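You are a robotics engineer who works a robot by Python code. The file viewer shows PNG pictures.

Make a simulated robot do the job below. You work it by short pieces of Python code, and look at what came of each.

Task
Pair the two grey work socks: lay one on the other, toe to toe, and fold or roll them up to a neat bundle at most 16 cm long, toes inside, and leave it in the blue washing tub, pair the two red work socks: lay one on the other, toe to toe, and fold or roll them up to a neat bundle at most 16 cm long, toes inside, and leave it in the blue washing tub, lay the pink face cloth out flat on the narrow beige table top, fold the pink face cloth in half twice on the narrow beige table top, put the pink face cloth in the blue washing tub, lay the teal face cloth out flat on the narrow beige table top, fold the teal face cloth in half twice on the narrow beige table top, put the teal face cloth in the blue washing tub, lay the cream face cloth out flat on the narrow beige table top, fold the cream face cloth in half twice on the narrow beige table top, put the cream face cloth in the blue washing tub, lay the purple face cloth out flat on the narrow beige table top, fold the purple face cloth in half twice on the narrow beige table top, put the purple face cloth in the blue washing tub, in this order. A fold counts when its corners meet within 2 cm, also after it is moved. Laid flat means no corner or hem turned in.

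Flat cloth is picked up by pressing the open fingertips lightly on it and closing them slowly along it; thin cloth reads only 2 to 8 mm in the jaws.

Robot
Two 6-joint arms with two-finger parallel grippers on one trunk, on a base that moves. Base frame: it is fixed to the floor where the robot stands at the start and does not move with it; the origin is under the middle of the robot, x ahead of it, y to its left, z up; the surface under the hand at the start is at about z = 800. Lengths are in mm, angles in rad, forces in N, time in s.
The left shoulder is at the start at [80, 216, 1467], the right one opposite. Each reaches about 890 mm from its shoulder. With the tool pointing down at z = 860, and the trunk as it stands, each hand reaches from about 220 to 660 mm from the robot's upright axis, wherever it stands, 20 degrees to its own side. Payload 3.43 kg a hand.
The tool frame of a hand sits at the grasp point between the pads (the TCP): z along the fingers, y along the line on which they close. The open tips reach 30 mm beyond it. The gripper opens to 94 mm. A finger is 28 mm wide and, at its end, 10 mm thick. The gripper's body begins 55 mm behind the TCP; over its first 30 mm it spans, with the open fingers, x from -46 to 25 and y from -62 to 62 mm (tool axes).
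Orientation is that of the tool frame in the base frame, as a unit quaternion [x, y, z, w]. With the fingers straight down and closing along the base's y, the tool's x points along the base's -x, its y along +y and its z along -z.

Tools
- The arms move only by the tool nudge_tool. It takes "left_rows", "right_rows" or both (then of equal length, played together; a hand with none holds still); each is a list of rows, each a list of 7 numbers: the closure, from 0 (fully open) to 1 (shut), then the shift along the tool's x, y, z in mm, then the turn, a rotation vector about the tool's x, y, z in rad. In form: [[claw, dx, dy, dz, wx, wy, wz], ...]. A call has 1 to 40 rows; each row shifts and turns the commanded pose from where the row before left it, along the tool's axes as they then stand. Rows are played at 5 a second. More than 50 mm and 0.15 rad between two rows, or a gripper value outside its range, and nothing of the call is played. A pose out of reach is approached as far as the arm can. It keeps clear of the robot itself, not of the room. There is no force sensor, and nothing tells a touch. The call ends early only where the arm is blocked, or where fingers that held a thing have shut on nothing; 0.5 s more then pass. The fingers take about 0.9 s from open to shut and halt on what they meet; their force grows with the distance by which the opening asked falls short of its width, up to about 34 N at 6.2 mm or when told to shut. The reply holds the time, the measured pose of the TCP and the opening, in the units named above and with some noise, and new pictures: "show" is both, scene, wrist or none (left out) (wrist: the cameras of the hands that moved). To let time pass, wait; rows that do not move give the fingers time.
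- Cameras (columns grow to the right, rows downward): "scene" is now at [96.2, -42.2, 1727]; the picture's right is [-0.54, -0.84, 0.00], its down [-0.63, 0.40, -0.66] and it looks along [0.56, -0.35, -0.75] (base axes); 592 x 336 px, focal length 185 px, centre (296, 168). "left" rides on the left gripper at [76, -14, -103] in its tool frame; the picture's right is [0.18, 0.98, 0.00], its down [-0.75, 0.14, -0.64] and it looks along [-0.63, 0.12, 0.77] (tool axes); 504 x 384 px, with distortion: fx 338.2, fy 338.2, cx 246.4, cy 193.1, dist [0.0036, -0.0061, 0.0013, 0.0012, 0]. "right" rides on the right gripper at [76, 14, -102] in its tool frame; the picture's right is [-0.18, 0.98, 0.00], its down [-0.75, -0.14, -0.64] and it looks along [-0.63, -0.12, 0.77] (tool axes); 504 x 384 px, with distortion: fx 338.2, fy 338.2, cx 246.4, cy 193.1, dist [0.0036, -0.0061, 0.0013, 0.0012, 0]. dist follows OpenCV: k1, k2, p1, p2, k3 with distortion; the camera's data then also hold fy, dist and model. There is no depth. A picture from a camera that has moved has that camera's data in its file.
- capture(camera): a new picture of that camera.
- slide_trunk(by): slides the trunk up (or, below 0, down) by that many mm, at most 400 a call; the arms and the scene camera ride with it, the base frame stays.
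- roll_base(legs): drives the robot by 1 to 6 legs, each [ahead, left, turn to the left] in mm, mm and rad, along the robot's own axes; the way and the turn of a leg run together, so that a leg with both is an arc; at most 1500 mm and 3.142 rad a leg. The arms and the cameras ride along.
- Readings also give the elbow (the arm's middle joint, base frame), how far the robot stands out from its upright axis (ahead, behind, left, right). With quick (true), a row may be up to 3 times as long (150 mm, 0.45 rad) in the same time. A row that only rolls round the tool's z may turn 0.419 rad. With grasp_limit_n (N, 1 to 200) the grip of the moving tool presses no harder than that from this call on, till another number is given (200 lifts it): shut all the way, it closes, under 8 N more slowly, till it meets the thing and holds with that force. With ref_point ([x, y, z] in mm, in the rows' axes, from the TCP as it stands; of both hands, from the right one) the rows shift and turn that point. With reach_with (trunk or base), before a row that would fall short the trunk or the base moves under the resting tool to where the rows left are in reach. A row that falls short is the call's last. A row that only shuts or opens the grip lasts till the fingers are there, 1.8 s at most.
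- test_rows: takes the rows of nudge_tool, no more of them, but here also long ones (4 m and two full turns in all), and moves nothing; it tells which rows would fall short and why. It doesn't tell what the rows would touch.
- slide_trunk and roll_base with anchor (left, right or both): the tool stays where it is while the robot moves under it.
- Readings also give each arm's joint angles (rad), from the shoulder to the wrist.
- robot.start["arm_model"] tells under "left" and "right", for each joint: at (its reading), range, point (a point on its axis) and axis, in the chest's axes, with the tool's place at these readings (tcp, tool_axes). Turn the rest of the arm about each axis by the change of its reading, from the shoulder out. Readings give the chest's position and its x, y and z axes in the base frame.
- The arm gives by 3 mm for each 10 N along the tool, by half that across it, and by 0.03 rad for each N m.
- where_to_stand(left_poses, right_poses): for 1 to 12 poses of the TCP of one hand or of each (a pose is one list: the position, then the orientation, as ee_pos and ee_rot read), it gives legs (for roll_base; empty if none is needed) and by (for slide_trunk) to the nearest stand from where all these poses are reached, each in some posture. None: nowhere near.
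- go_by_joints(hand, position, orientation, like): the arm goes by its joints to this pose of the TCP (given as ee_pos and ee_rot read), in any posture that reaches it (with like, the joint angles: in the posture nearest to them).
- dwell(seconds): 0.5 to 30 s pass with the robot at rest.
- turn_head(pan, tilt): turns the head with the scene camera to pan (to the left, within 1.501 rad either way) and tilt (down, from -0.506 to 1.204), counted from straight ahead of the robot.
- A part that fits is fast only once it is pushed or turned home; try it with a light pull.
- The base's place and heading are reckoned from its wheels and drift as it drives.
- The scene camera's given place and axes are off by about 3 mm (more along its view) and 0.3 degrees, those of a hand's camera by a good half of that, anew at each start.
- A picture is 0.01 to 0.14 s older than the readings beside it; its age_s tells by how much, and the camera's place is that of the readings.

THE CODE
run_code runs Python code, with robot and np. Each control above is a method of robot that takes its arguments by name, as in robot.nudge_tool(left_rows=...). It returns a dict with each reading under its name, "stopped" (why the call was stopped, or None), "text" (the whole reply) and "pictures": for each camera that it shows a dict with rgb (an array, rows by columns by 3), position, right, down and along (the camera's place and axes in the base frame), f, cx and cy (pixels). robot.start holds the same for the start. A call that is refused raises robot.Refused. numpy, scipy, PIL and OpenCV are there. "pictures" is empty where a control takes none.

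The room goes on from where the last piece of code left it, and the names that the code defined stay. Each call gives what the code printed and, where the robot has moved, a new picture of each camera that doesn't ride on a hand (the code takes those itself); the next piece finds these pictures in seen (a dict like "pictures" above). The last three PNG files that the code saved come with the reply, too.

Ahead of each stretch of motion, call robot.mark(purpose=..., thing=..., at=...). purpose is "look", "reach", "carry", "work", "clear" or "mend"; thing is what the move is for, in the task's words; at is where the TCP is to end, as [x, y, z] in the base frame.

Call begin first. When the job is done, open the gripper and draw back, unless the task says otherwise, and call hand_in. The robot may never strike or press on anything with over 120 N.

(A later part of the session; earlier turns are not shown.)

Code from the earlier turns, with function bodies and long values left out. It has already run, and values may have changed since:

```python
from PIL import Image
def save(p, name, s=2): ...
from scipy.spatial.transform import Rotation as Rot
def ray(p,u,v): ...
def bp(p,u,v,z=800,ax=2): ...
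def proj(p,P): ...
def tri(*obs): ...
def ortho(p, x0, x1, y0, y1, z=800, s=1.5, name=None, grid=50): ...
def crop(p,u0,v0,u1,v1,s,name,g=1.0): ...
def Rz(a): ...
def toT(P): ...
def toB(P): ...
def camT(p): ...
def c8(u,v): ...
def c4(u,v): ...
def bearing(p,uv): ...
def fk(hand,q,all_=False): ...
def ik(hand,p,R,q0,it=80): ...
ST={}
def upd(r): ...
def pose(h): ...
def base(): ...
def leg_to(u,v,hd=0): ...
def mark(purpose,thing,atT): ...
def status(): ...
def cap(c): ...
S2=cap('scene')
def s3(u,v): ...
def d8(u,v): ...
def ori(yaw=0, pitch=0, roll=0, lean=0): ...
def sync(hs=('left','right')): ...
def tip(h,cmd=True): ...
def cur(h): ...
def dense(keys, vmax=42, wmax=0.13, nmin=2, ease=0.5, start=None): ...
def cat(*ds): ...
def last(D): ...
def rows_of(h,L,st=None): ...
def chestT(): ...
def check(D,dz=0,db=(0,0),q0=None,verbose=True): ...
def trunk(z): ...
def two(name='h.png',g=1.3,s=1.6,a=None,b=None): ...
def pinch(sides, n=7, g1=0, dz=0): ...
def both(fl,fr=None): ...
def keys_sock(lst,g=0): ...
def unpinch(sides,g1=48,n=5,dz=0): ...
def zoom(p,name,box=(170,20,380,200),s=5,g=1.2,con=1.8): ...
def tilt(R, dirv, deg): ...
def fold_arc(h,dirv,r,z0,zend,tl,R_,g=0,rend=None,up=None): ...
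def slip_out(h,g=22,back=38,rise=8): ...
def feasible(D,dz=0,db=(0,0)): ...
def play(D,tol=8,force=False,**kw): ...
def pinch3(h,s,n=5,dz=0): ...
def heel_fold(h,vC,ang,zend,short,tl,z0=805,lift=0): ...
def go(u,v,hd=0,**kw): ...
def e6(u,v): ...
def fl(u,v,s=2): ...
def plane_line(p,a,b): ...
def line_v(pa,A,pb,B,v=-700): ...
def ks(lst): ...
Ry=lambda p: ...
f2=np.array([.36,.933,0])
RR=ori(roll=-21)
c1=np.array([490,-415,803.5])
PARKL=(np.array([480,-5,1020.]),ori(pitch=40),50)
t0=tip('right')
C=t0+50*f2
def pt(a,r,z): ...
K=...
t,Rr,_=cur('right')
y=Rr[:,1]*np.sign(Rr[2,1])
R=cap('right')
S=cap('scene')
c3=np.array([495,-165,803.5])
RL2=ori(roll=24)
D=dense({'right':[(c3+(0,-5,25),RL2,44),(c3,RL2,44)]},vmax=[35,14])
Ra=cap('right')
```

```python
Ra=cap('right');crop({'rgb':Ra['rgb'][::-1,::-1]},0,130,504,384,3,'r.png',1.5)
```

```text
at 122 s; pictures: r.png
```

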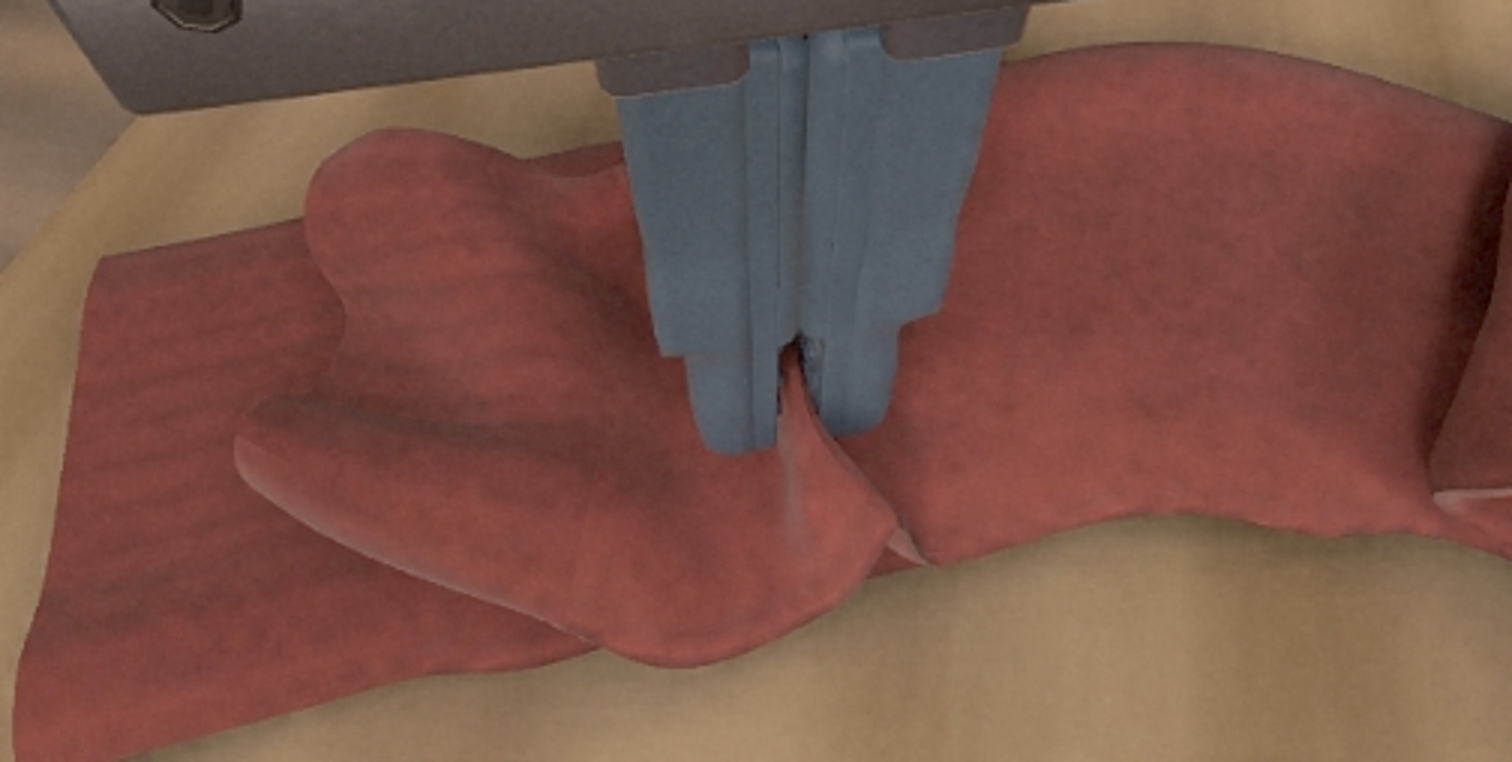

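```python
print(bp(Ra,503-100/3,383-(130+257/3),802).round(), bp(Ra,503-1435/3,383-(130+495/3),815).round())
mark('mend','red work socks',(495,-165,833))
e2=-RL2[:,1];t=tip('right')
D={'right':[(t-e2*(g-5)/2+[0,0,.6],RL2,g) for g in (13,22,31,40,48,48)]}
play(D);Rb_=cap('right');crop({'rgb':Rb_['rgb'][::-1,::-1]},0,130,504,384,3,'r.png',1.5)
```

```text
[497. -71. 802.] [ 497. -270.  815.]
right tip [ 493.5 -162.8  805.9] err [-0.7  0.4  1.3] 0.002 gap 47.9 t 123.3
at 123 s; pictures: scene, r.png
```

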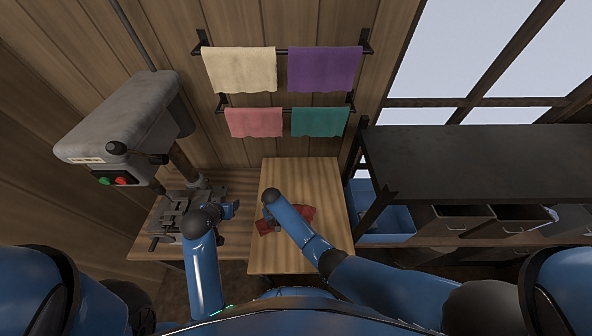

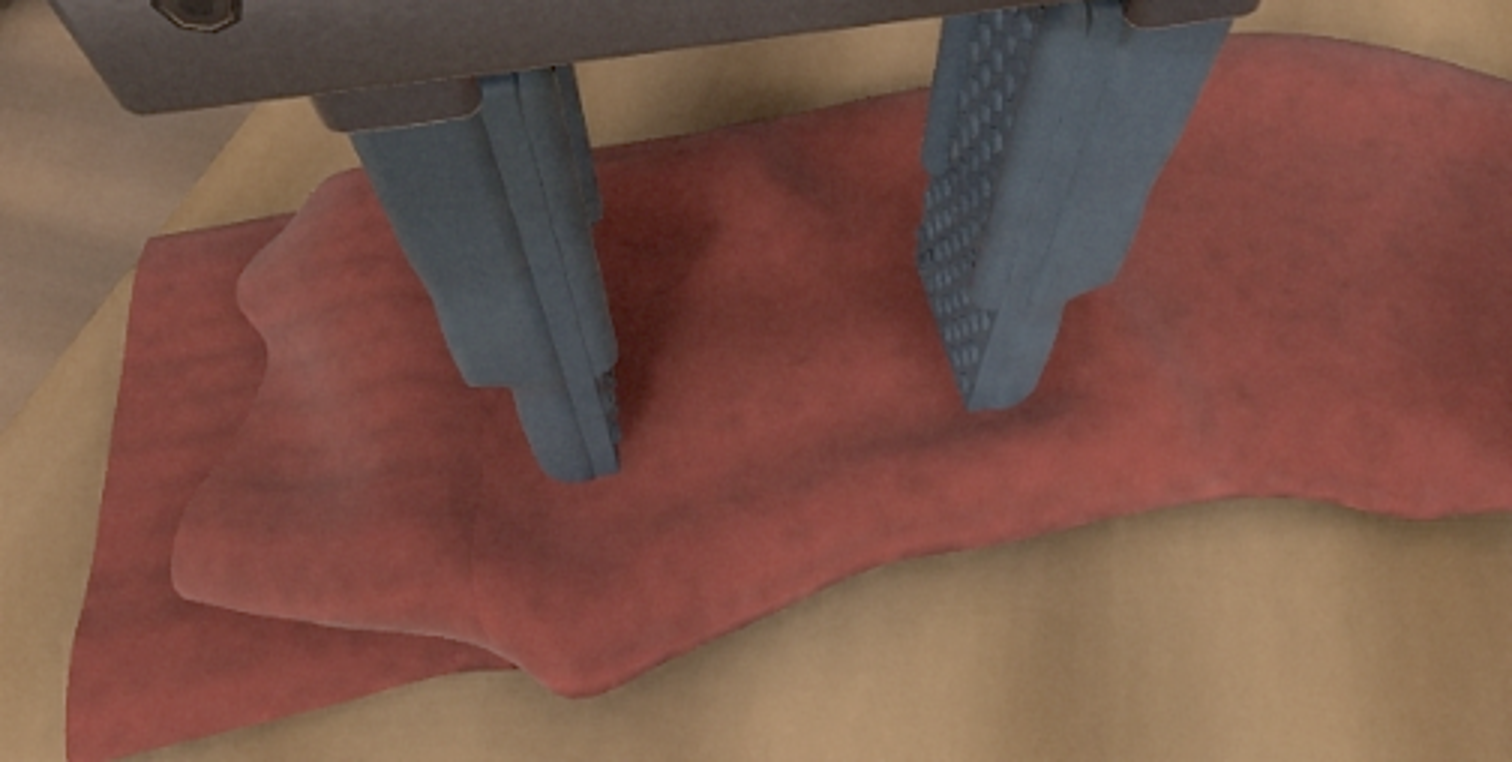

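```python
t=tip('right');t[2]=802.3
D={'right':[(t,RL2,48)]+[(t+[0,0,.02*i],RL2,g) for i,g in enumerate((41,34,27,20,13,0,0))]}
play(D);Ra=cap('right');crop({'rgb':Ra['rgb'][::-1,::-1]},0,130,504,384,3,'r.png',1.5)
```

```text
right tip [ 494.1 -162.9  804.5] err [0.1 0.3 2.1] 0.009 gap 3.2 t 128.5
at 129 s; pictures: scene, r.png
```

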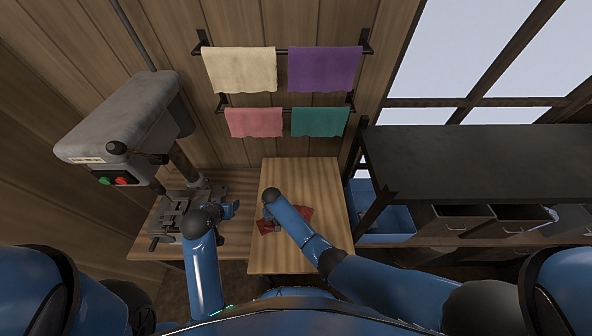

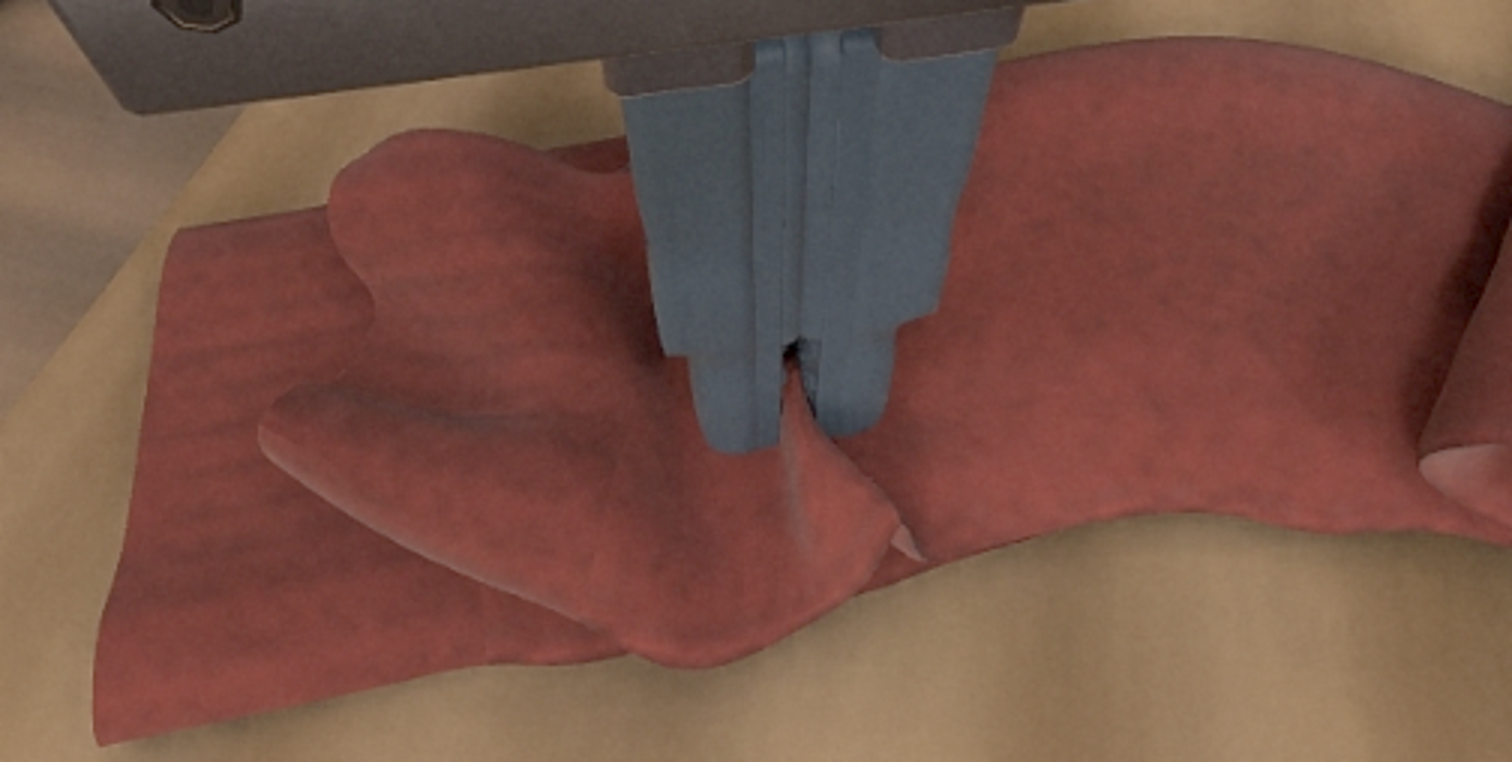

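```python
t=tip('right');t[2]=804
Rt=RL2@Rot.from_rotvec([np.radians(.8),0,0]).as_matrix();print(Rt[:,1])
D={'right':[(t+e2*(g-5)/2*0+[0,0,.1*i],RL2,g) for i,g in enumerate((14,24,35,46,52))]}
# tiny shifts keep the rows at five a second
D['right']=[(p+[.6*(i%2),0,0],R_,g) for i,(p,R_,g) in enumerate(D['right'])]
t2=t.copy();t2[2]=799.8
D['right']+=[(t2+[0,0,2],Rt,52),(t2,Rt,52)]
play(D)
D={'right':[(t2+e2*(52-max(g,7))/2*.5+[0,0,.1*i],Rt,g) for i,g in enumerate((45,38,31,24,17,10,0,0))]}
play(D);Ra=cap('right');crop({'rgb':Ra['rgb'][::-1,::-1]},0,130,504,384,3,'r.png',1.5)
```

```text
[-0.406697    0.91345641 -0.01396218]
right tip [ 494.  -163.2  804.5] err [-0.2 -0.3  4.7] 0.011 gap 51.8 t 130.4
right tip [ 498.2 -172.7  804.6] err [-0.6  0.7  4.1] 0.003 gap 6.8 t 136.9
at 137 s; pictures: scene, r.png
```

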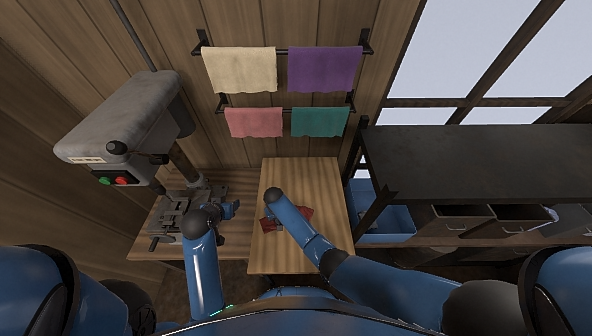

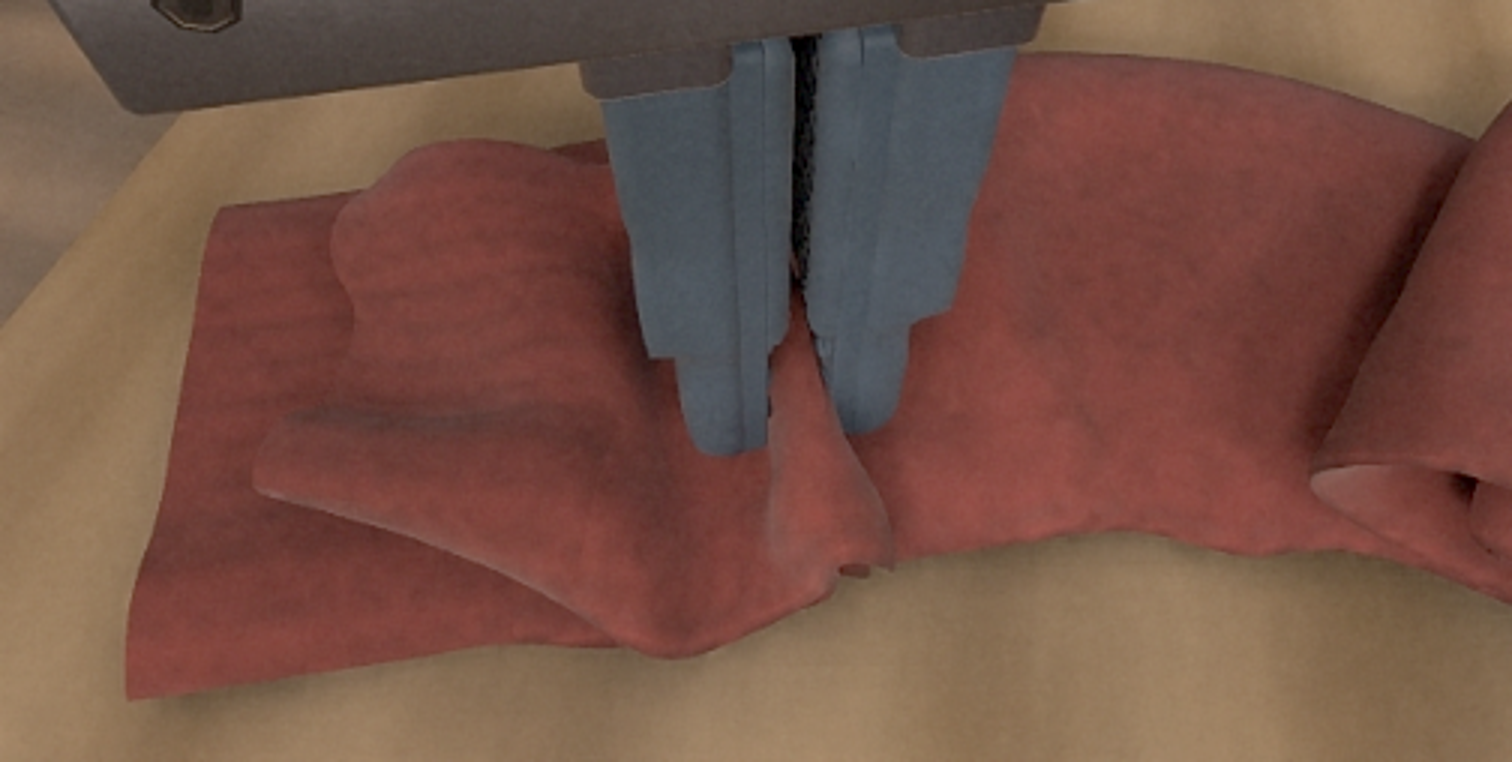

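```python
pc=bp(Ra,503-1312/3,383-(130+478/3),815);print(pc.round(), bp(Ra,503-1500/3,383-(130+110/3),815).round(),bp(Ra,503-220/3,383-(130+208/3),802).round())
S=cap('scene');ortho(S,400,650,-420,-50,810,3,'o.png')
def heel_fold2(h,H,rot,ang,zend,short,tl):
    Q=Rz(np.radians(rot));H=np.array(H,float);t,_,_=cur(h);loc=Q.T@(t-H);r=abs(loc[1]);s=-np.sign(loc[1]);K=[];ph=np.radians(ang-rot)
    for a,fr in ((30,0),(60,.05),(90,.2),(120,.55),(150,.9),(180,1)):
        A=np.radians(a);k=max(0,a-90)/90;rr=r-short*k
        p=np.array([loc[0],-s*rr*np.cos(A),rr*np.sin(A)+(zend-H[2])*k])
        rd=np.array([np.cos(ph),np.sin(ph)*np.cos(A),abs(np.sin(ph))*np.sin(A)]);x=-rd
        z=np.array([0,0,-1.]);z-=x*(z@x);z/=np.linalg.norm(z);Rk=np.c_[x,np.cross(z,x),z]
        K.append((H+Q@p,Q@Rot.from_rotvec(rd*np.radians(-s*tl*fr)).as_matrix()@Rk,0))
    return K
```

```text
[ 491. -246.  815.] [ 568. -284.  815.] [505. -77. 802.]
at 138 s; pictures: o.png
```

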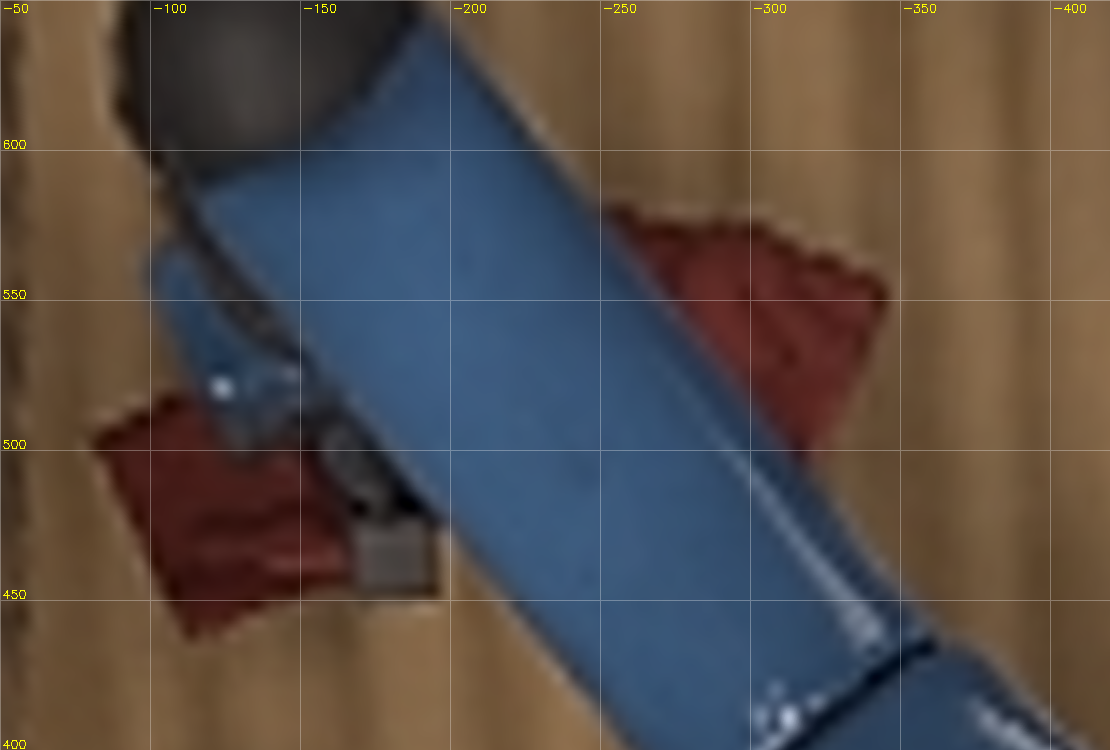

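```python
K=heel_fold2('right',(532,-248,805),4,24,830,4,38);print(K[-1][0])
K[-1]=(K[-1][0],tilt(ori(roll=-22),(.37,.93,0),38),0)
D=dense({'right':K},vmax=30);check(D)
mark('work','red work socks',K[-1][0]+[0,0,24])
play(D);R=cap('right');S=cap('scene');crop({'rgb':R['rgb'][::-1,::-1]},0,0,504,384,2,'r.png',1.6);ortho(S,400,650,-420,-150,815,3,'o.png')
```

```text
[ 509.18206848 -322.45972755  830.        ]
right 12 rows; ik err max 0.0 @ 1 clear (14, 'post', 16) @ 11 dq 0.19 
  qmin [-0.68 -0.09  0.    1.31 -0.08 -1.58  0.27] qmax [-0.05  0.32  0.    1.91  0.61 -1.35  0.45]
right tip [ 509.3 -322.8  831. ] err [ 0.2 -0.4  1. ] 0.005 gap 6.5 t 141.0
at 141 s; pictures: scene, r.png, o.png
```

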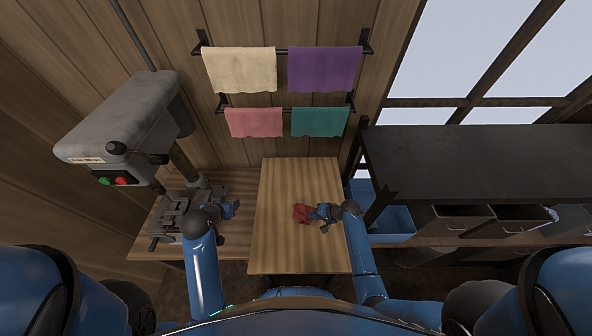

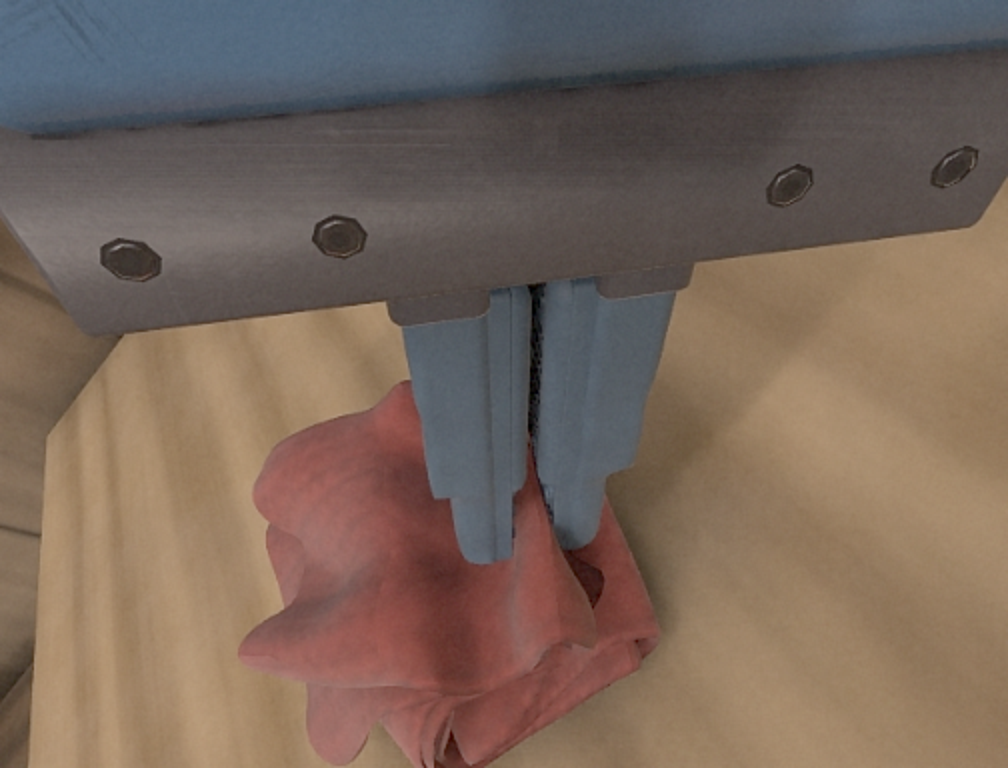

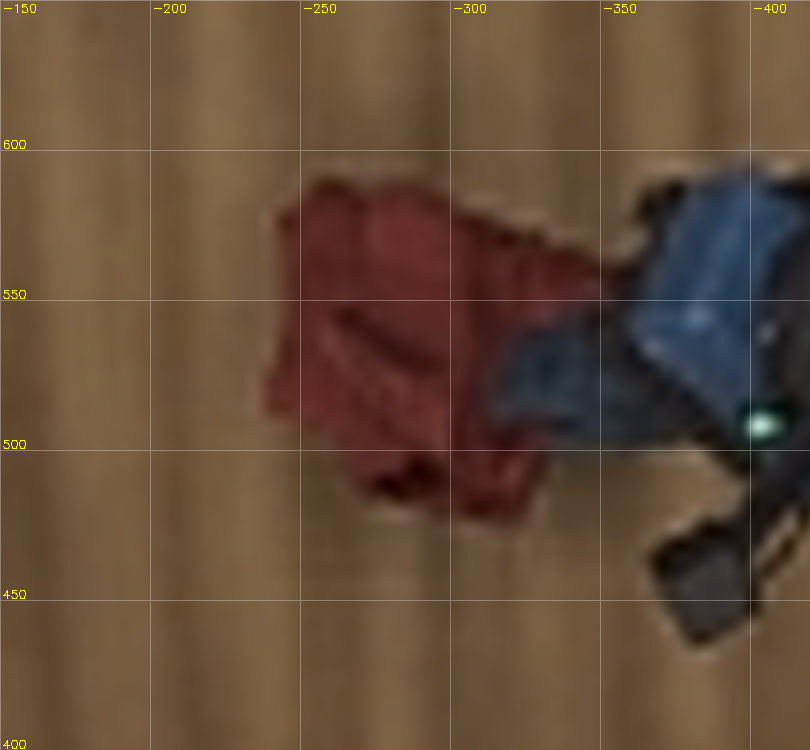

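```python
t,Rr,_=cur('right');y=Rr[:,1]*np.sign(Rr[2,1]);f3=np.array([.37,.93,0]);RR=ori(roll=-22)
T_=lambda d: tilt(RR,f3,d)
mark('clear','red work socks',(485,-305,920))
D={'right':[(t+y*3+[0,0,1],T_(37),14),(t+y*6+[0,0,1],T_(36),20),(t-6*f3+y*6+[0,0,4],T_(34),20),(t-15*f3+y*6+[0,0,10],T_(31),20),(t-24*f3+y*6+[0,0,20],T_(27),20)]}
D=cat(D,dense({'right':[((488,-340,875),T_(14),45),((488,-305,890),ori(roll=-18,pitch=2),90)]},start=last(D)))
check(D);play(D);R=cap('right');S=cap('scene');crop({'rgb':R['rgb'][::-1,::-1]},0,0,504,384,2,'r.png',1.6)
Image.fromarray(np.hstack([ortho(S,420,650,-420,-200,818,3.5),ortho(R,420,650,-420,-200,818,3.5)])).save('o.png')
```

```text
right 10 rows; ik err max 0.0 @ 8 clear (18, 'post', 16) @ 0 dq 0.11 
  qmin [-0.44 -0.06  0.    1.69 -0.02 -1.9   0.41] qmax [-0.07  0.13  0.    1.88  0.59 -1.36  0.75]
right tip [ 487.5 -304.9  891.1] err [-0.5  0.1  1.1] 0.005 gap 90.0 t 143.6
at 144 s; pictures: scene, r.png, o.png
```

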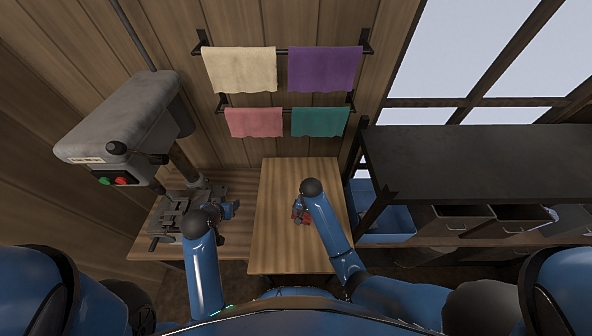

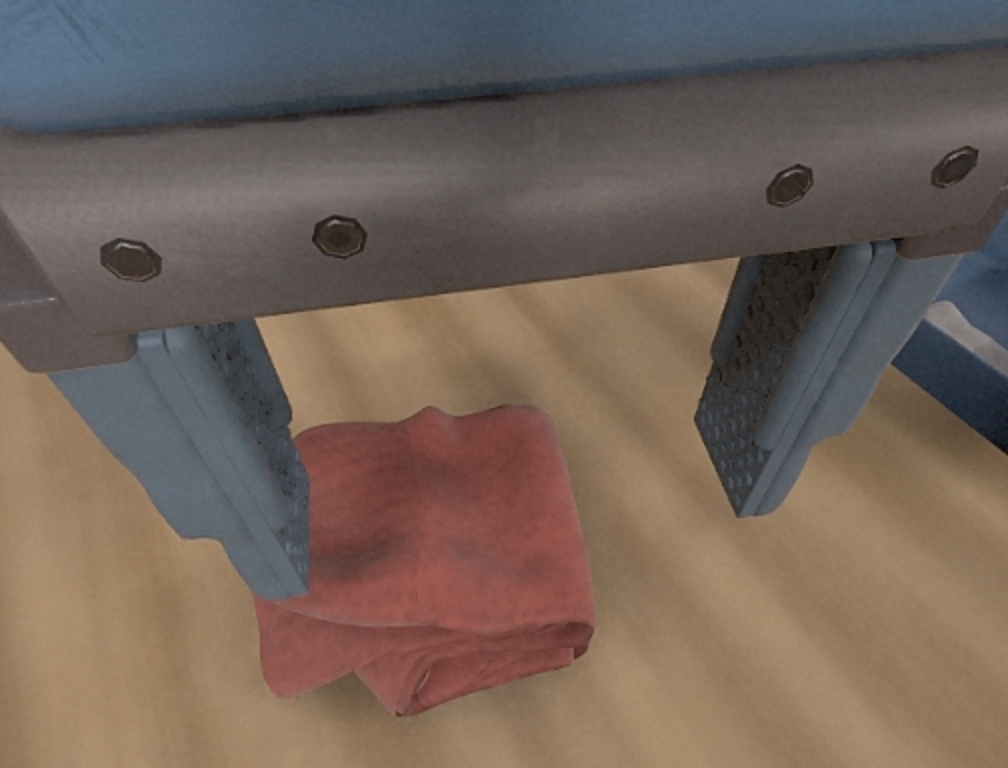

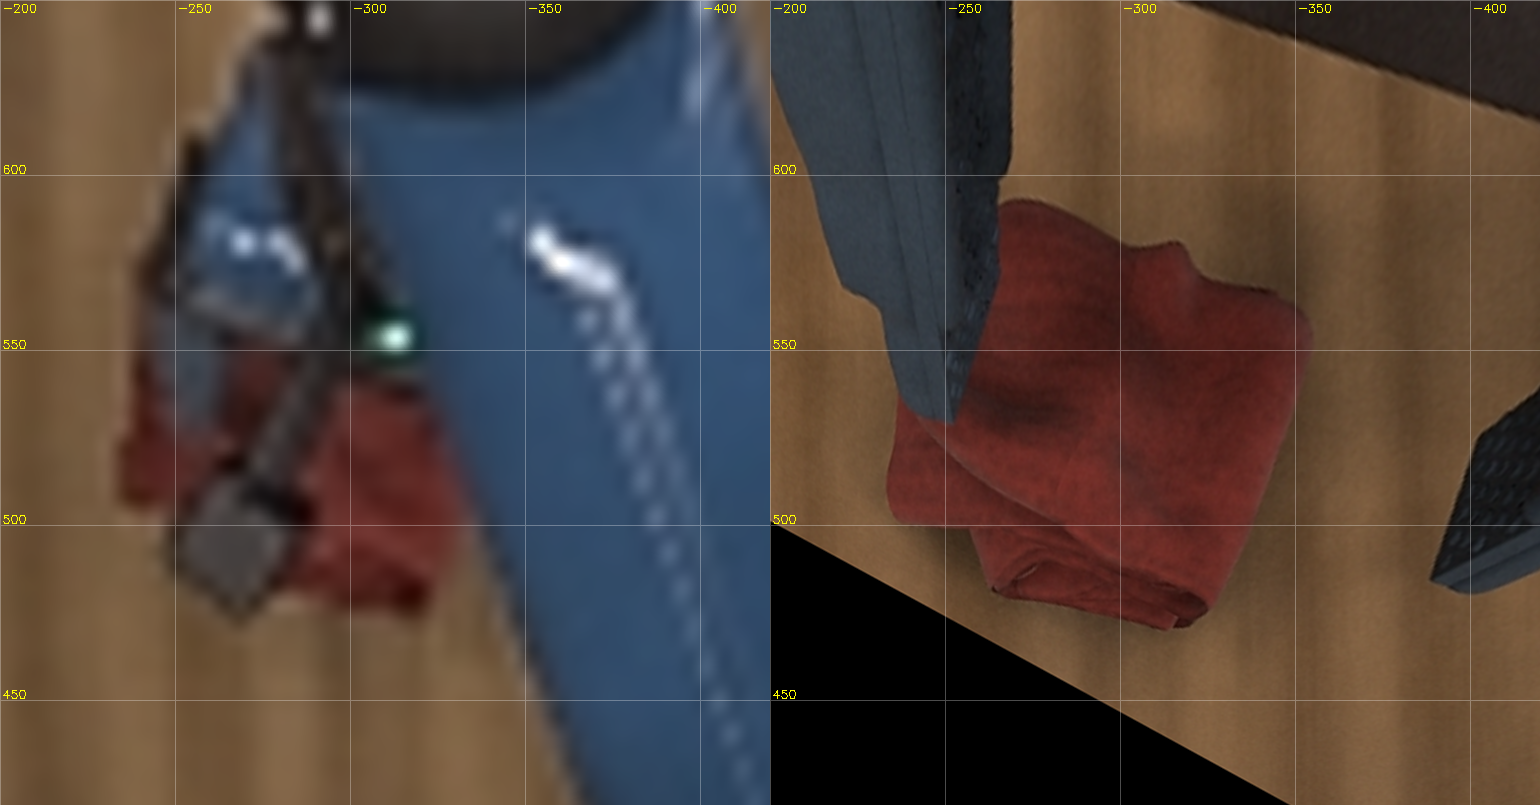

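```python
Rb=ori(roll=-14);cb=np.array([528,-293,807.5])
mark('reach','red work socks',cb+[0,0,30])
D=dense({'right':[(cb+(-5,-1,45),Rb,94),(cb,Rb,94)]},vmax=[35,14]);play(D,tol=14)
Ra=cap('right')
play({'right':[(cb,Rb,0)]},grasp_limit_n=7.5,tol=14)
R=cap('right');two(a=Ra,b=R,g=1.5)
```

```text
right tip [ 527.7 -292.8  809.2] err [-0.3  0.   1.7] 0.007 gap 94.0 t 145.2
right tip [ 528.6 -292.3  809.2] err [0.6 0.7 1.7] 0.004 gap 29.5 t 150.7
at 151 s; pictures: scene, h.png
```

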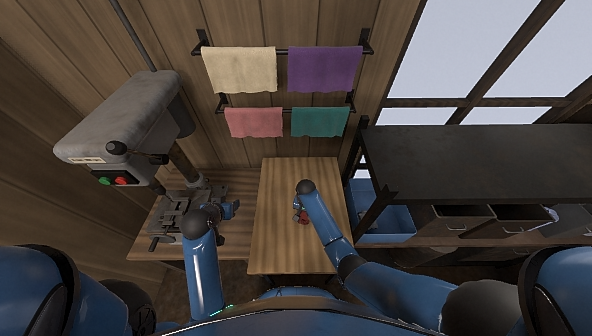

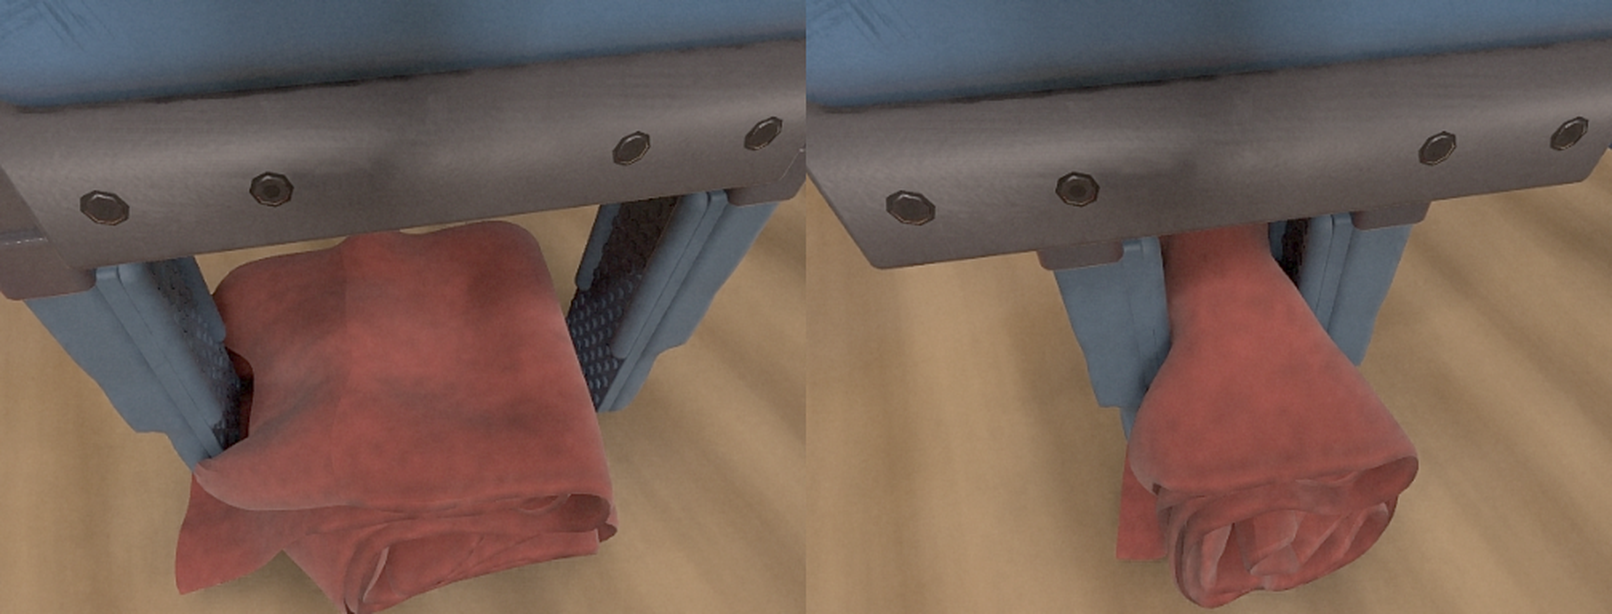

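```python
mark('carry','red work socks',(550,-750,700))
t=tip('right')
D=dense({'right':[(t+(-5,0,32),Rb,0),((450,-350,865),ori(pitch=6,roll=-8),0),((362,-420,872),ori(pitch=12),0)]},vmax=[20,38,38]);check(D);play(D)
go(0,-480)
S=cap('scene');R=cap('right');crop({'rgb':R['rgb'][::-1,::-1]},0,0,504,384,2,'r.png',1.6);ortho(S,260,930,-900,-300,780,1.5,'o.png');status()
```

```text
right 9 rows; ik err max 0.0 @ 4 clear (50, 'post', 20) @ 7 dq 0.18 
  qmin [-0.42 -0.43  0.    1.43 -0.06 -1.8   0.27] qmax [-0.28  0.25  0.    2.26  0.   -1.63  0.67]
right tip [ 361.9 -420.5  873.2] err [-0.  -0.6  1.3] 0.006 gap 24.5 t 153.4
base (array([   3.51418932, -474.57186018]), 0.0) t 156.0
t 156.0 base [   4. -475.] 0.0 chest z 1400.0
left [ 417.3 -224.3 1044.5] z [ 0.65  0.   -0.76] y [-0.  1.  0.] gap 50.4 q [0.182, -0.295, 0.0, 2.499, 0.113, -1.513, -0.143] elb [  12. -275. 1043.]
right [ 314.1 -639.9  902. ] z [ 0.21  0.01 -0.98] y [-0.01  1.    0.  ] gap 24.5 q [-0.271, -0.431, 0.0, 2.267, -0.052, -1.634, 0.257] elb [ -33. -725. 1055.]
at 156 s; pictures: scene, r.png, o.png
```

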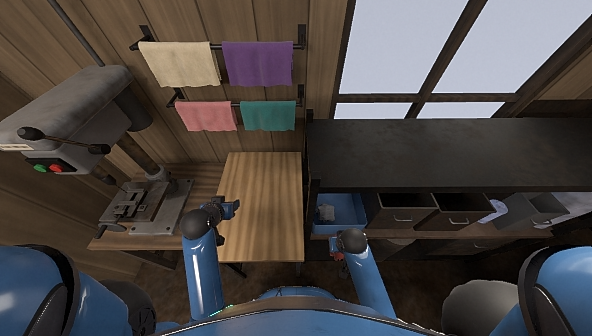

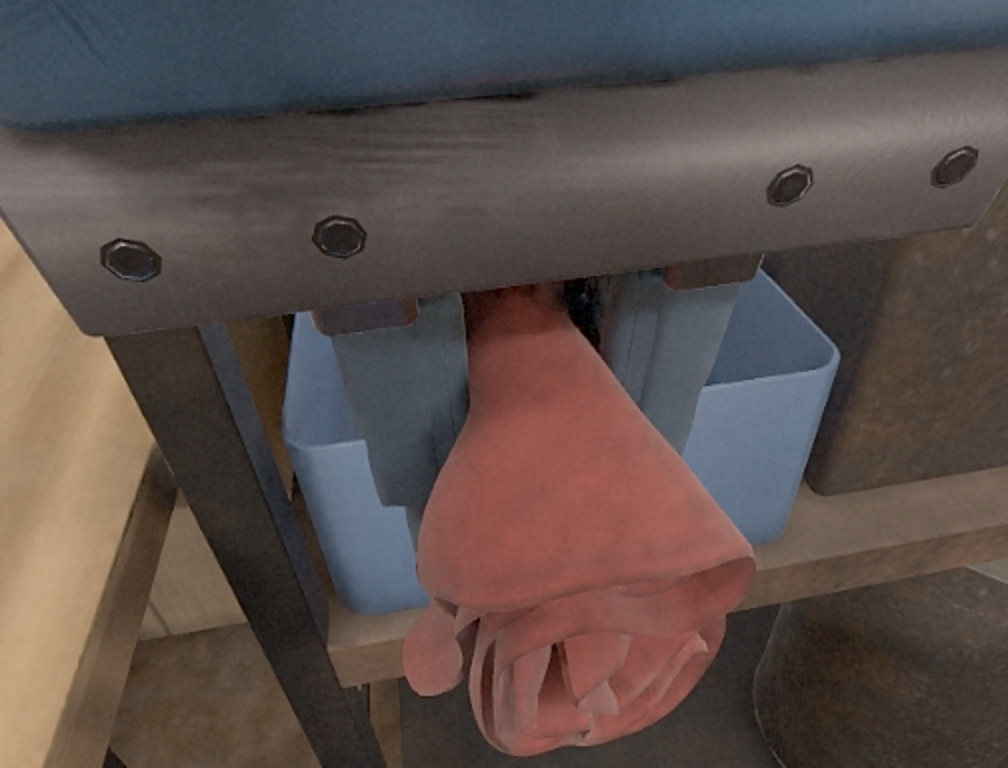

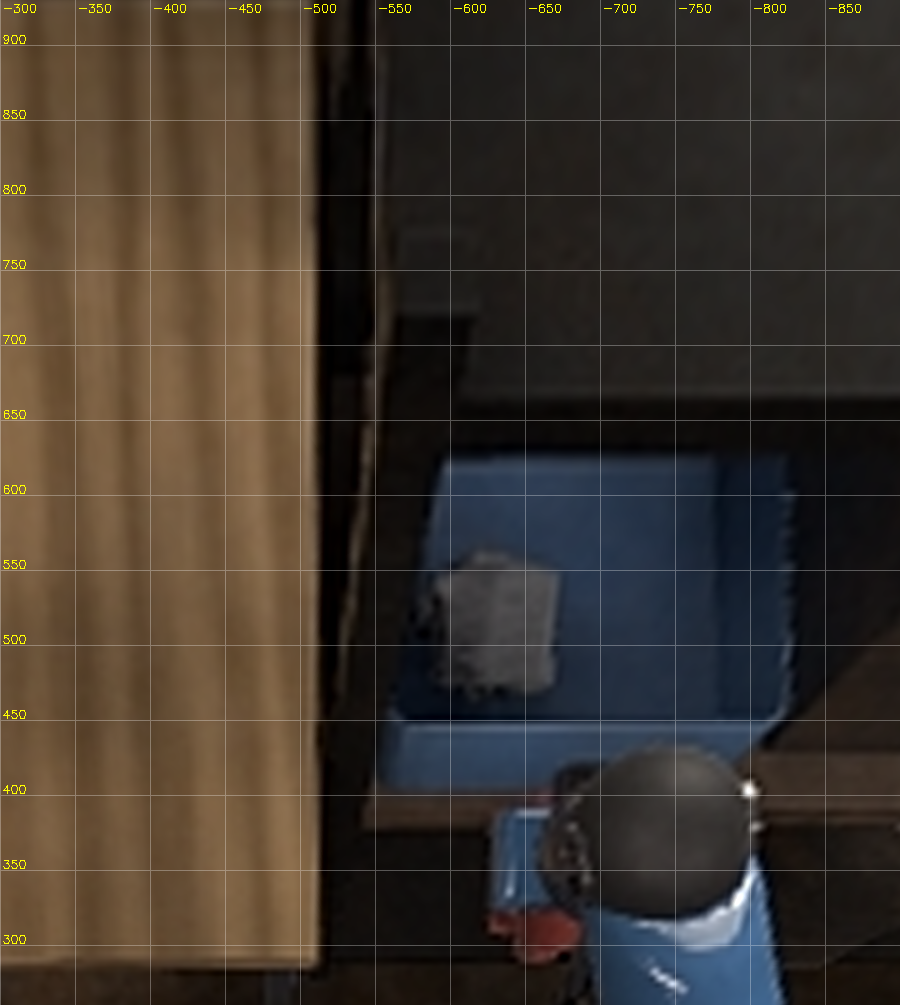

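```python
print(bp(R,*fl(838,357),780).round(),bp(R,*fl(285,435),780).round())
trunk(1350)
D=dense({'right':[((400,-715,828),ori(pitch=14),0),((500,-742,824),ori(pitch=12),0),((548,-746,770),ori(pitch=3),0),((550,-746,705),ori(),0),((550,-746,672),ori(),0)]},vmax=[38,38,34,30,16]);check(D)
play(D);Ra=cap('right')
mark('clear','red work socks',(520,-730,820))
t=tip('right')
D={'right':[(t+[0,0,0],ori(),30),(t+[0,0,2.5],ori(),45),(t+[0,0,5],ori(),62),(t+[0,0,7.5],ori(),80),(t+[0,0,10],ori(),80)]}
D=cat(D,dense({'right':[((545,-745,735),ori(),80),((520,-715,790),ori(pitch=0),80)]},start=last(D)))
play(D,grasp_limit_n=200)
R=cap('right');two(a=Ra,b=R,g=1.7);ortho(R,460,700,-830,-560,680,3.5,'o.png')
```

```text
[ 460. -826.  780.] [ 462. -555.  780.]
right 14 rows; ik err max 0.0 @ 1 clear (6, 'tubF', 32) @ 13 dq 0.21 
  qmin [-0.19 -0.42  0.    0.87 -0.04 -1.68 -0.12] qmax [ 0.13  0.41  0.    2.26  0.03 -1.28  0.17]
right tip [ 550.6 -746.3  674. ] err [ 0.5 -0.3  2. ] 0.005 gap 24.5 t 162.0
right tip [ 519.4 -715.2  789.1] err [-0.6 -0.1 -0.9] 0.002 gap 80.3 t 165.1
at 165 s; pictures: scene, h.png, o.png
```

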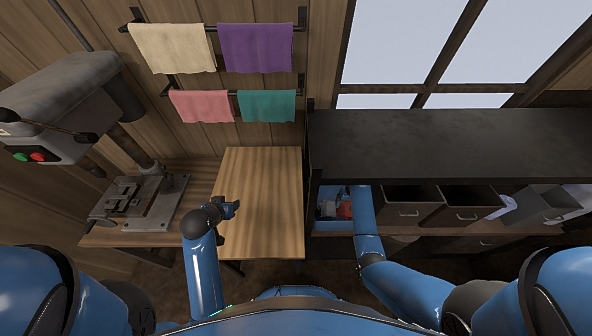

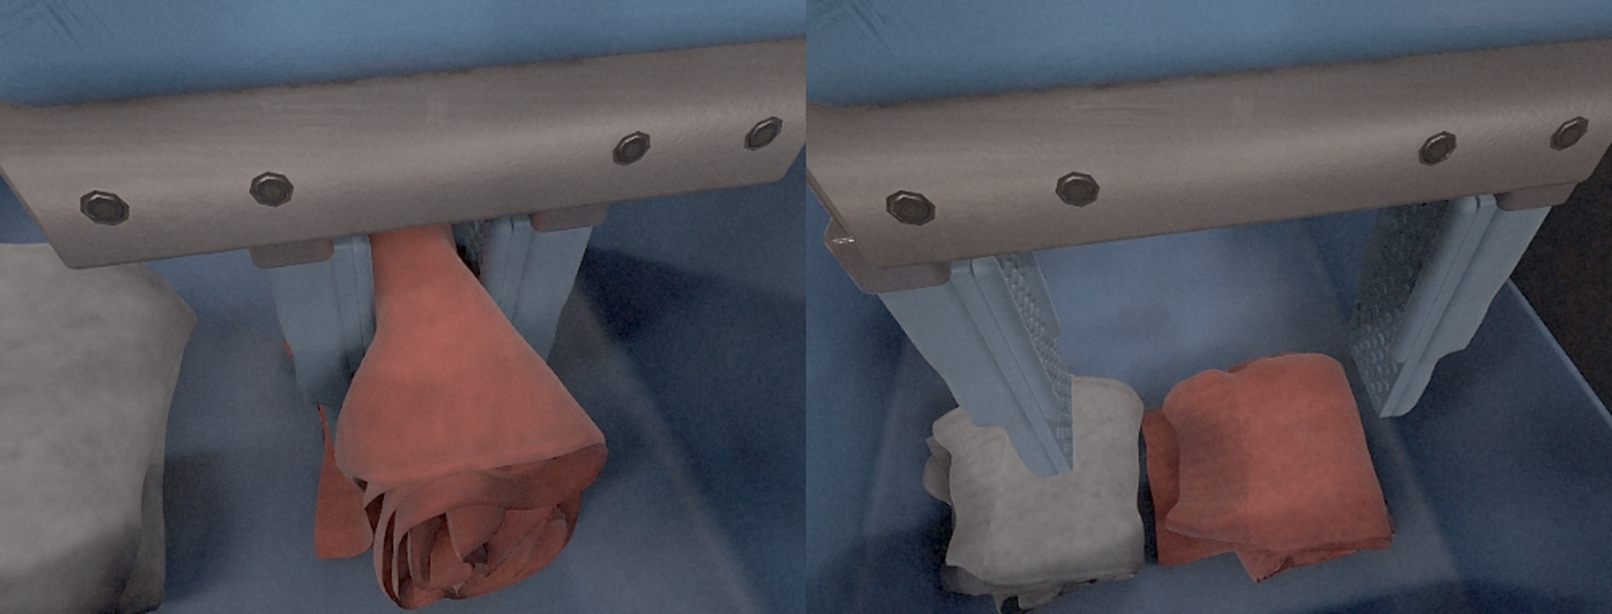

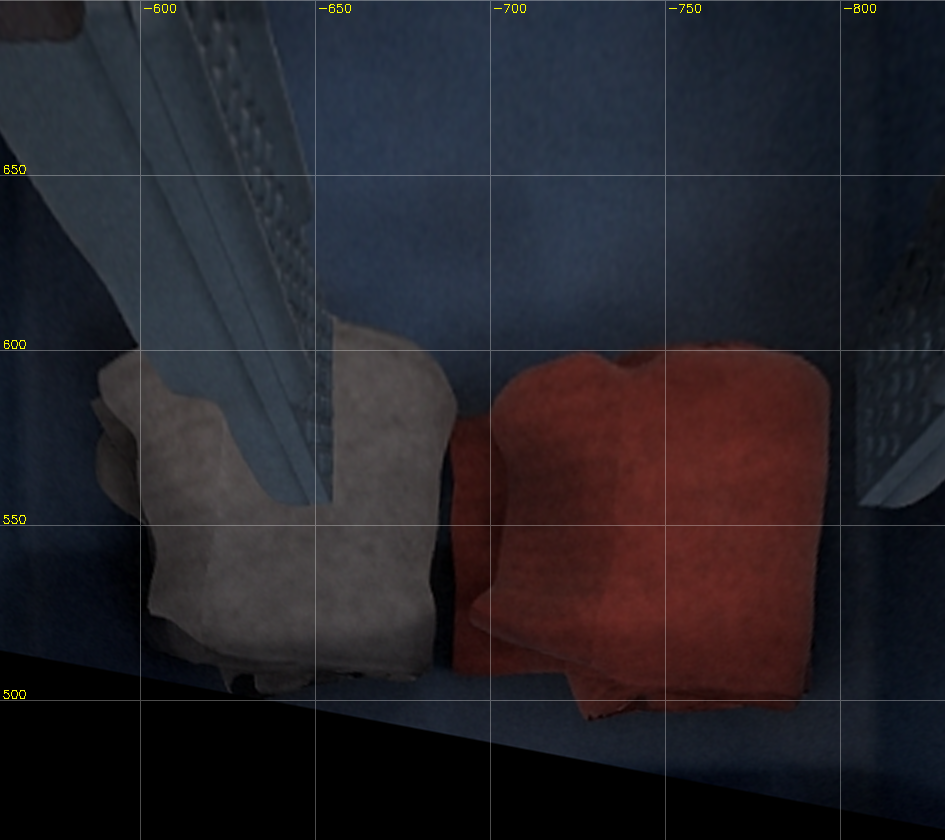

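```python
S=cap('scene');crop(S,0,40,220,270,5,'c.png',1.6);crop(S2,80,60,260,270,5,'c2.png',1.6);S475=S
```

```text
at 165 s; pictures: c.png, c2.png
```

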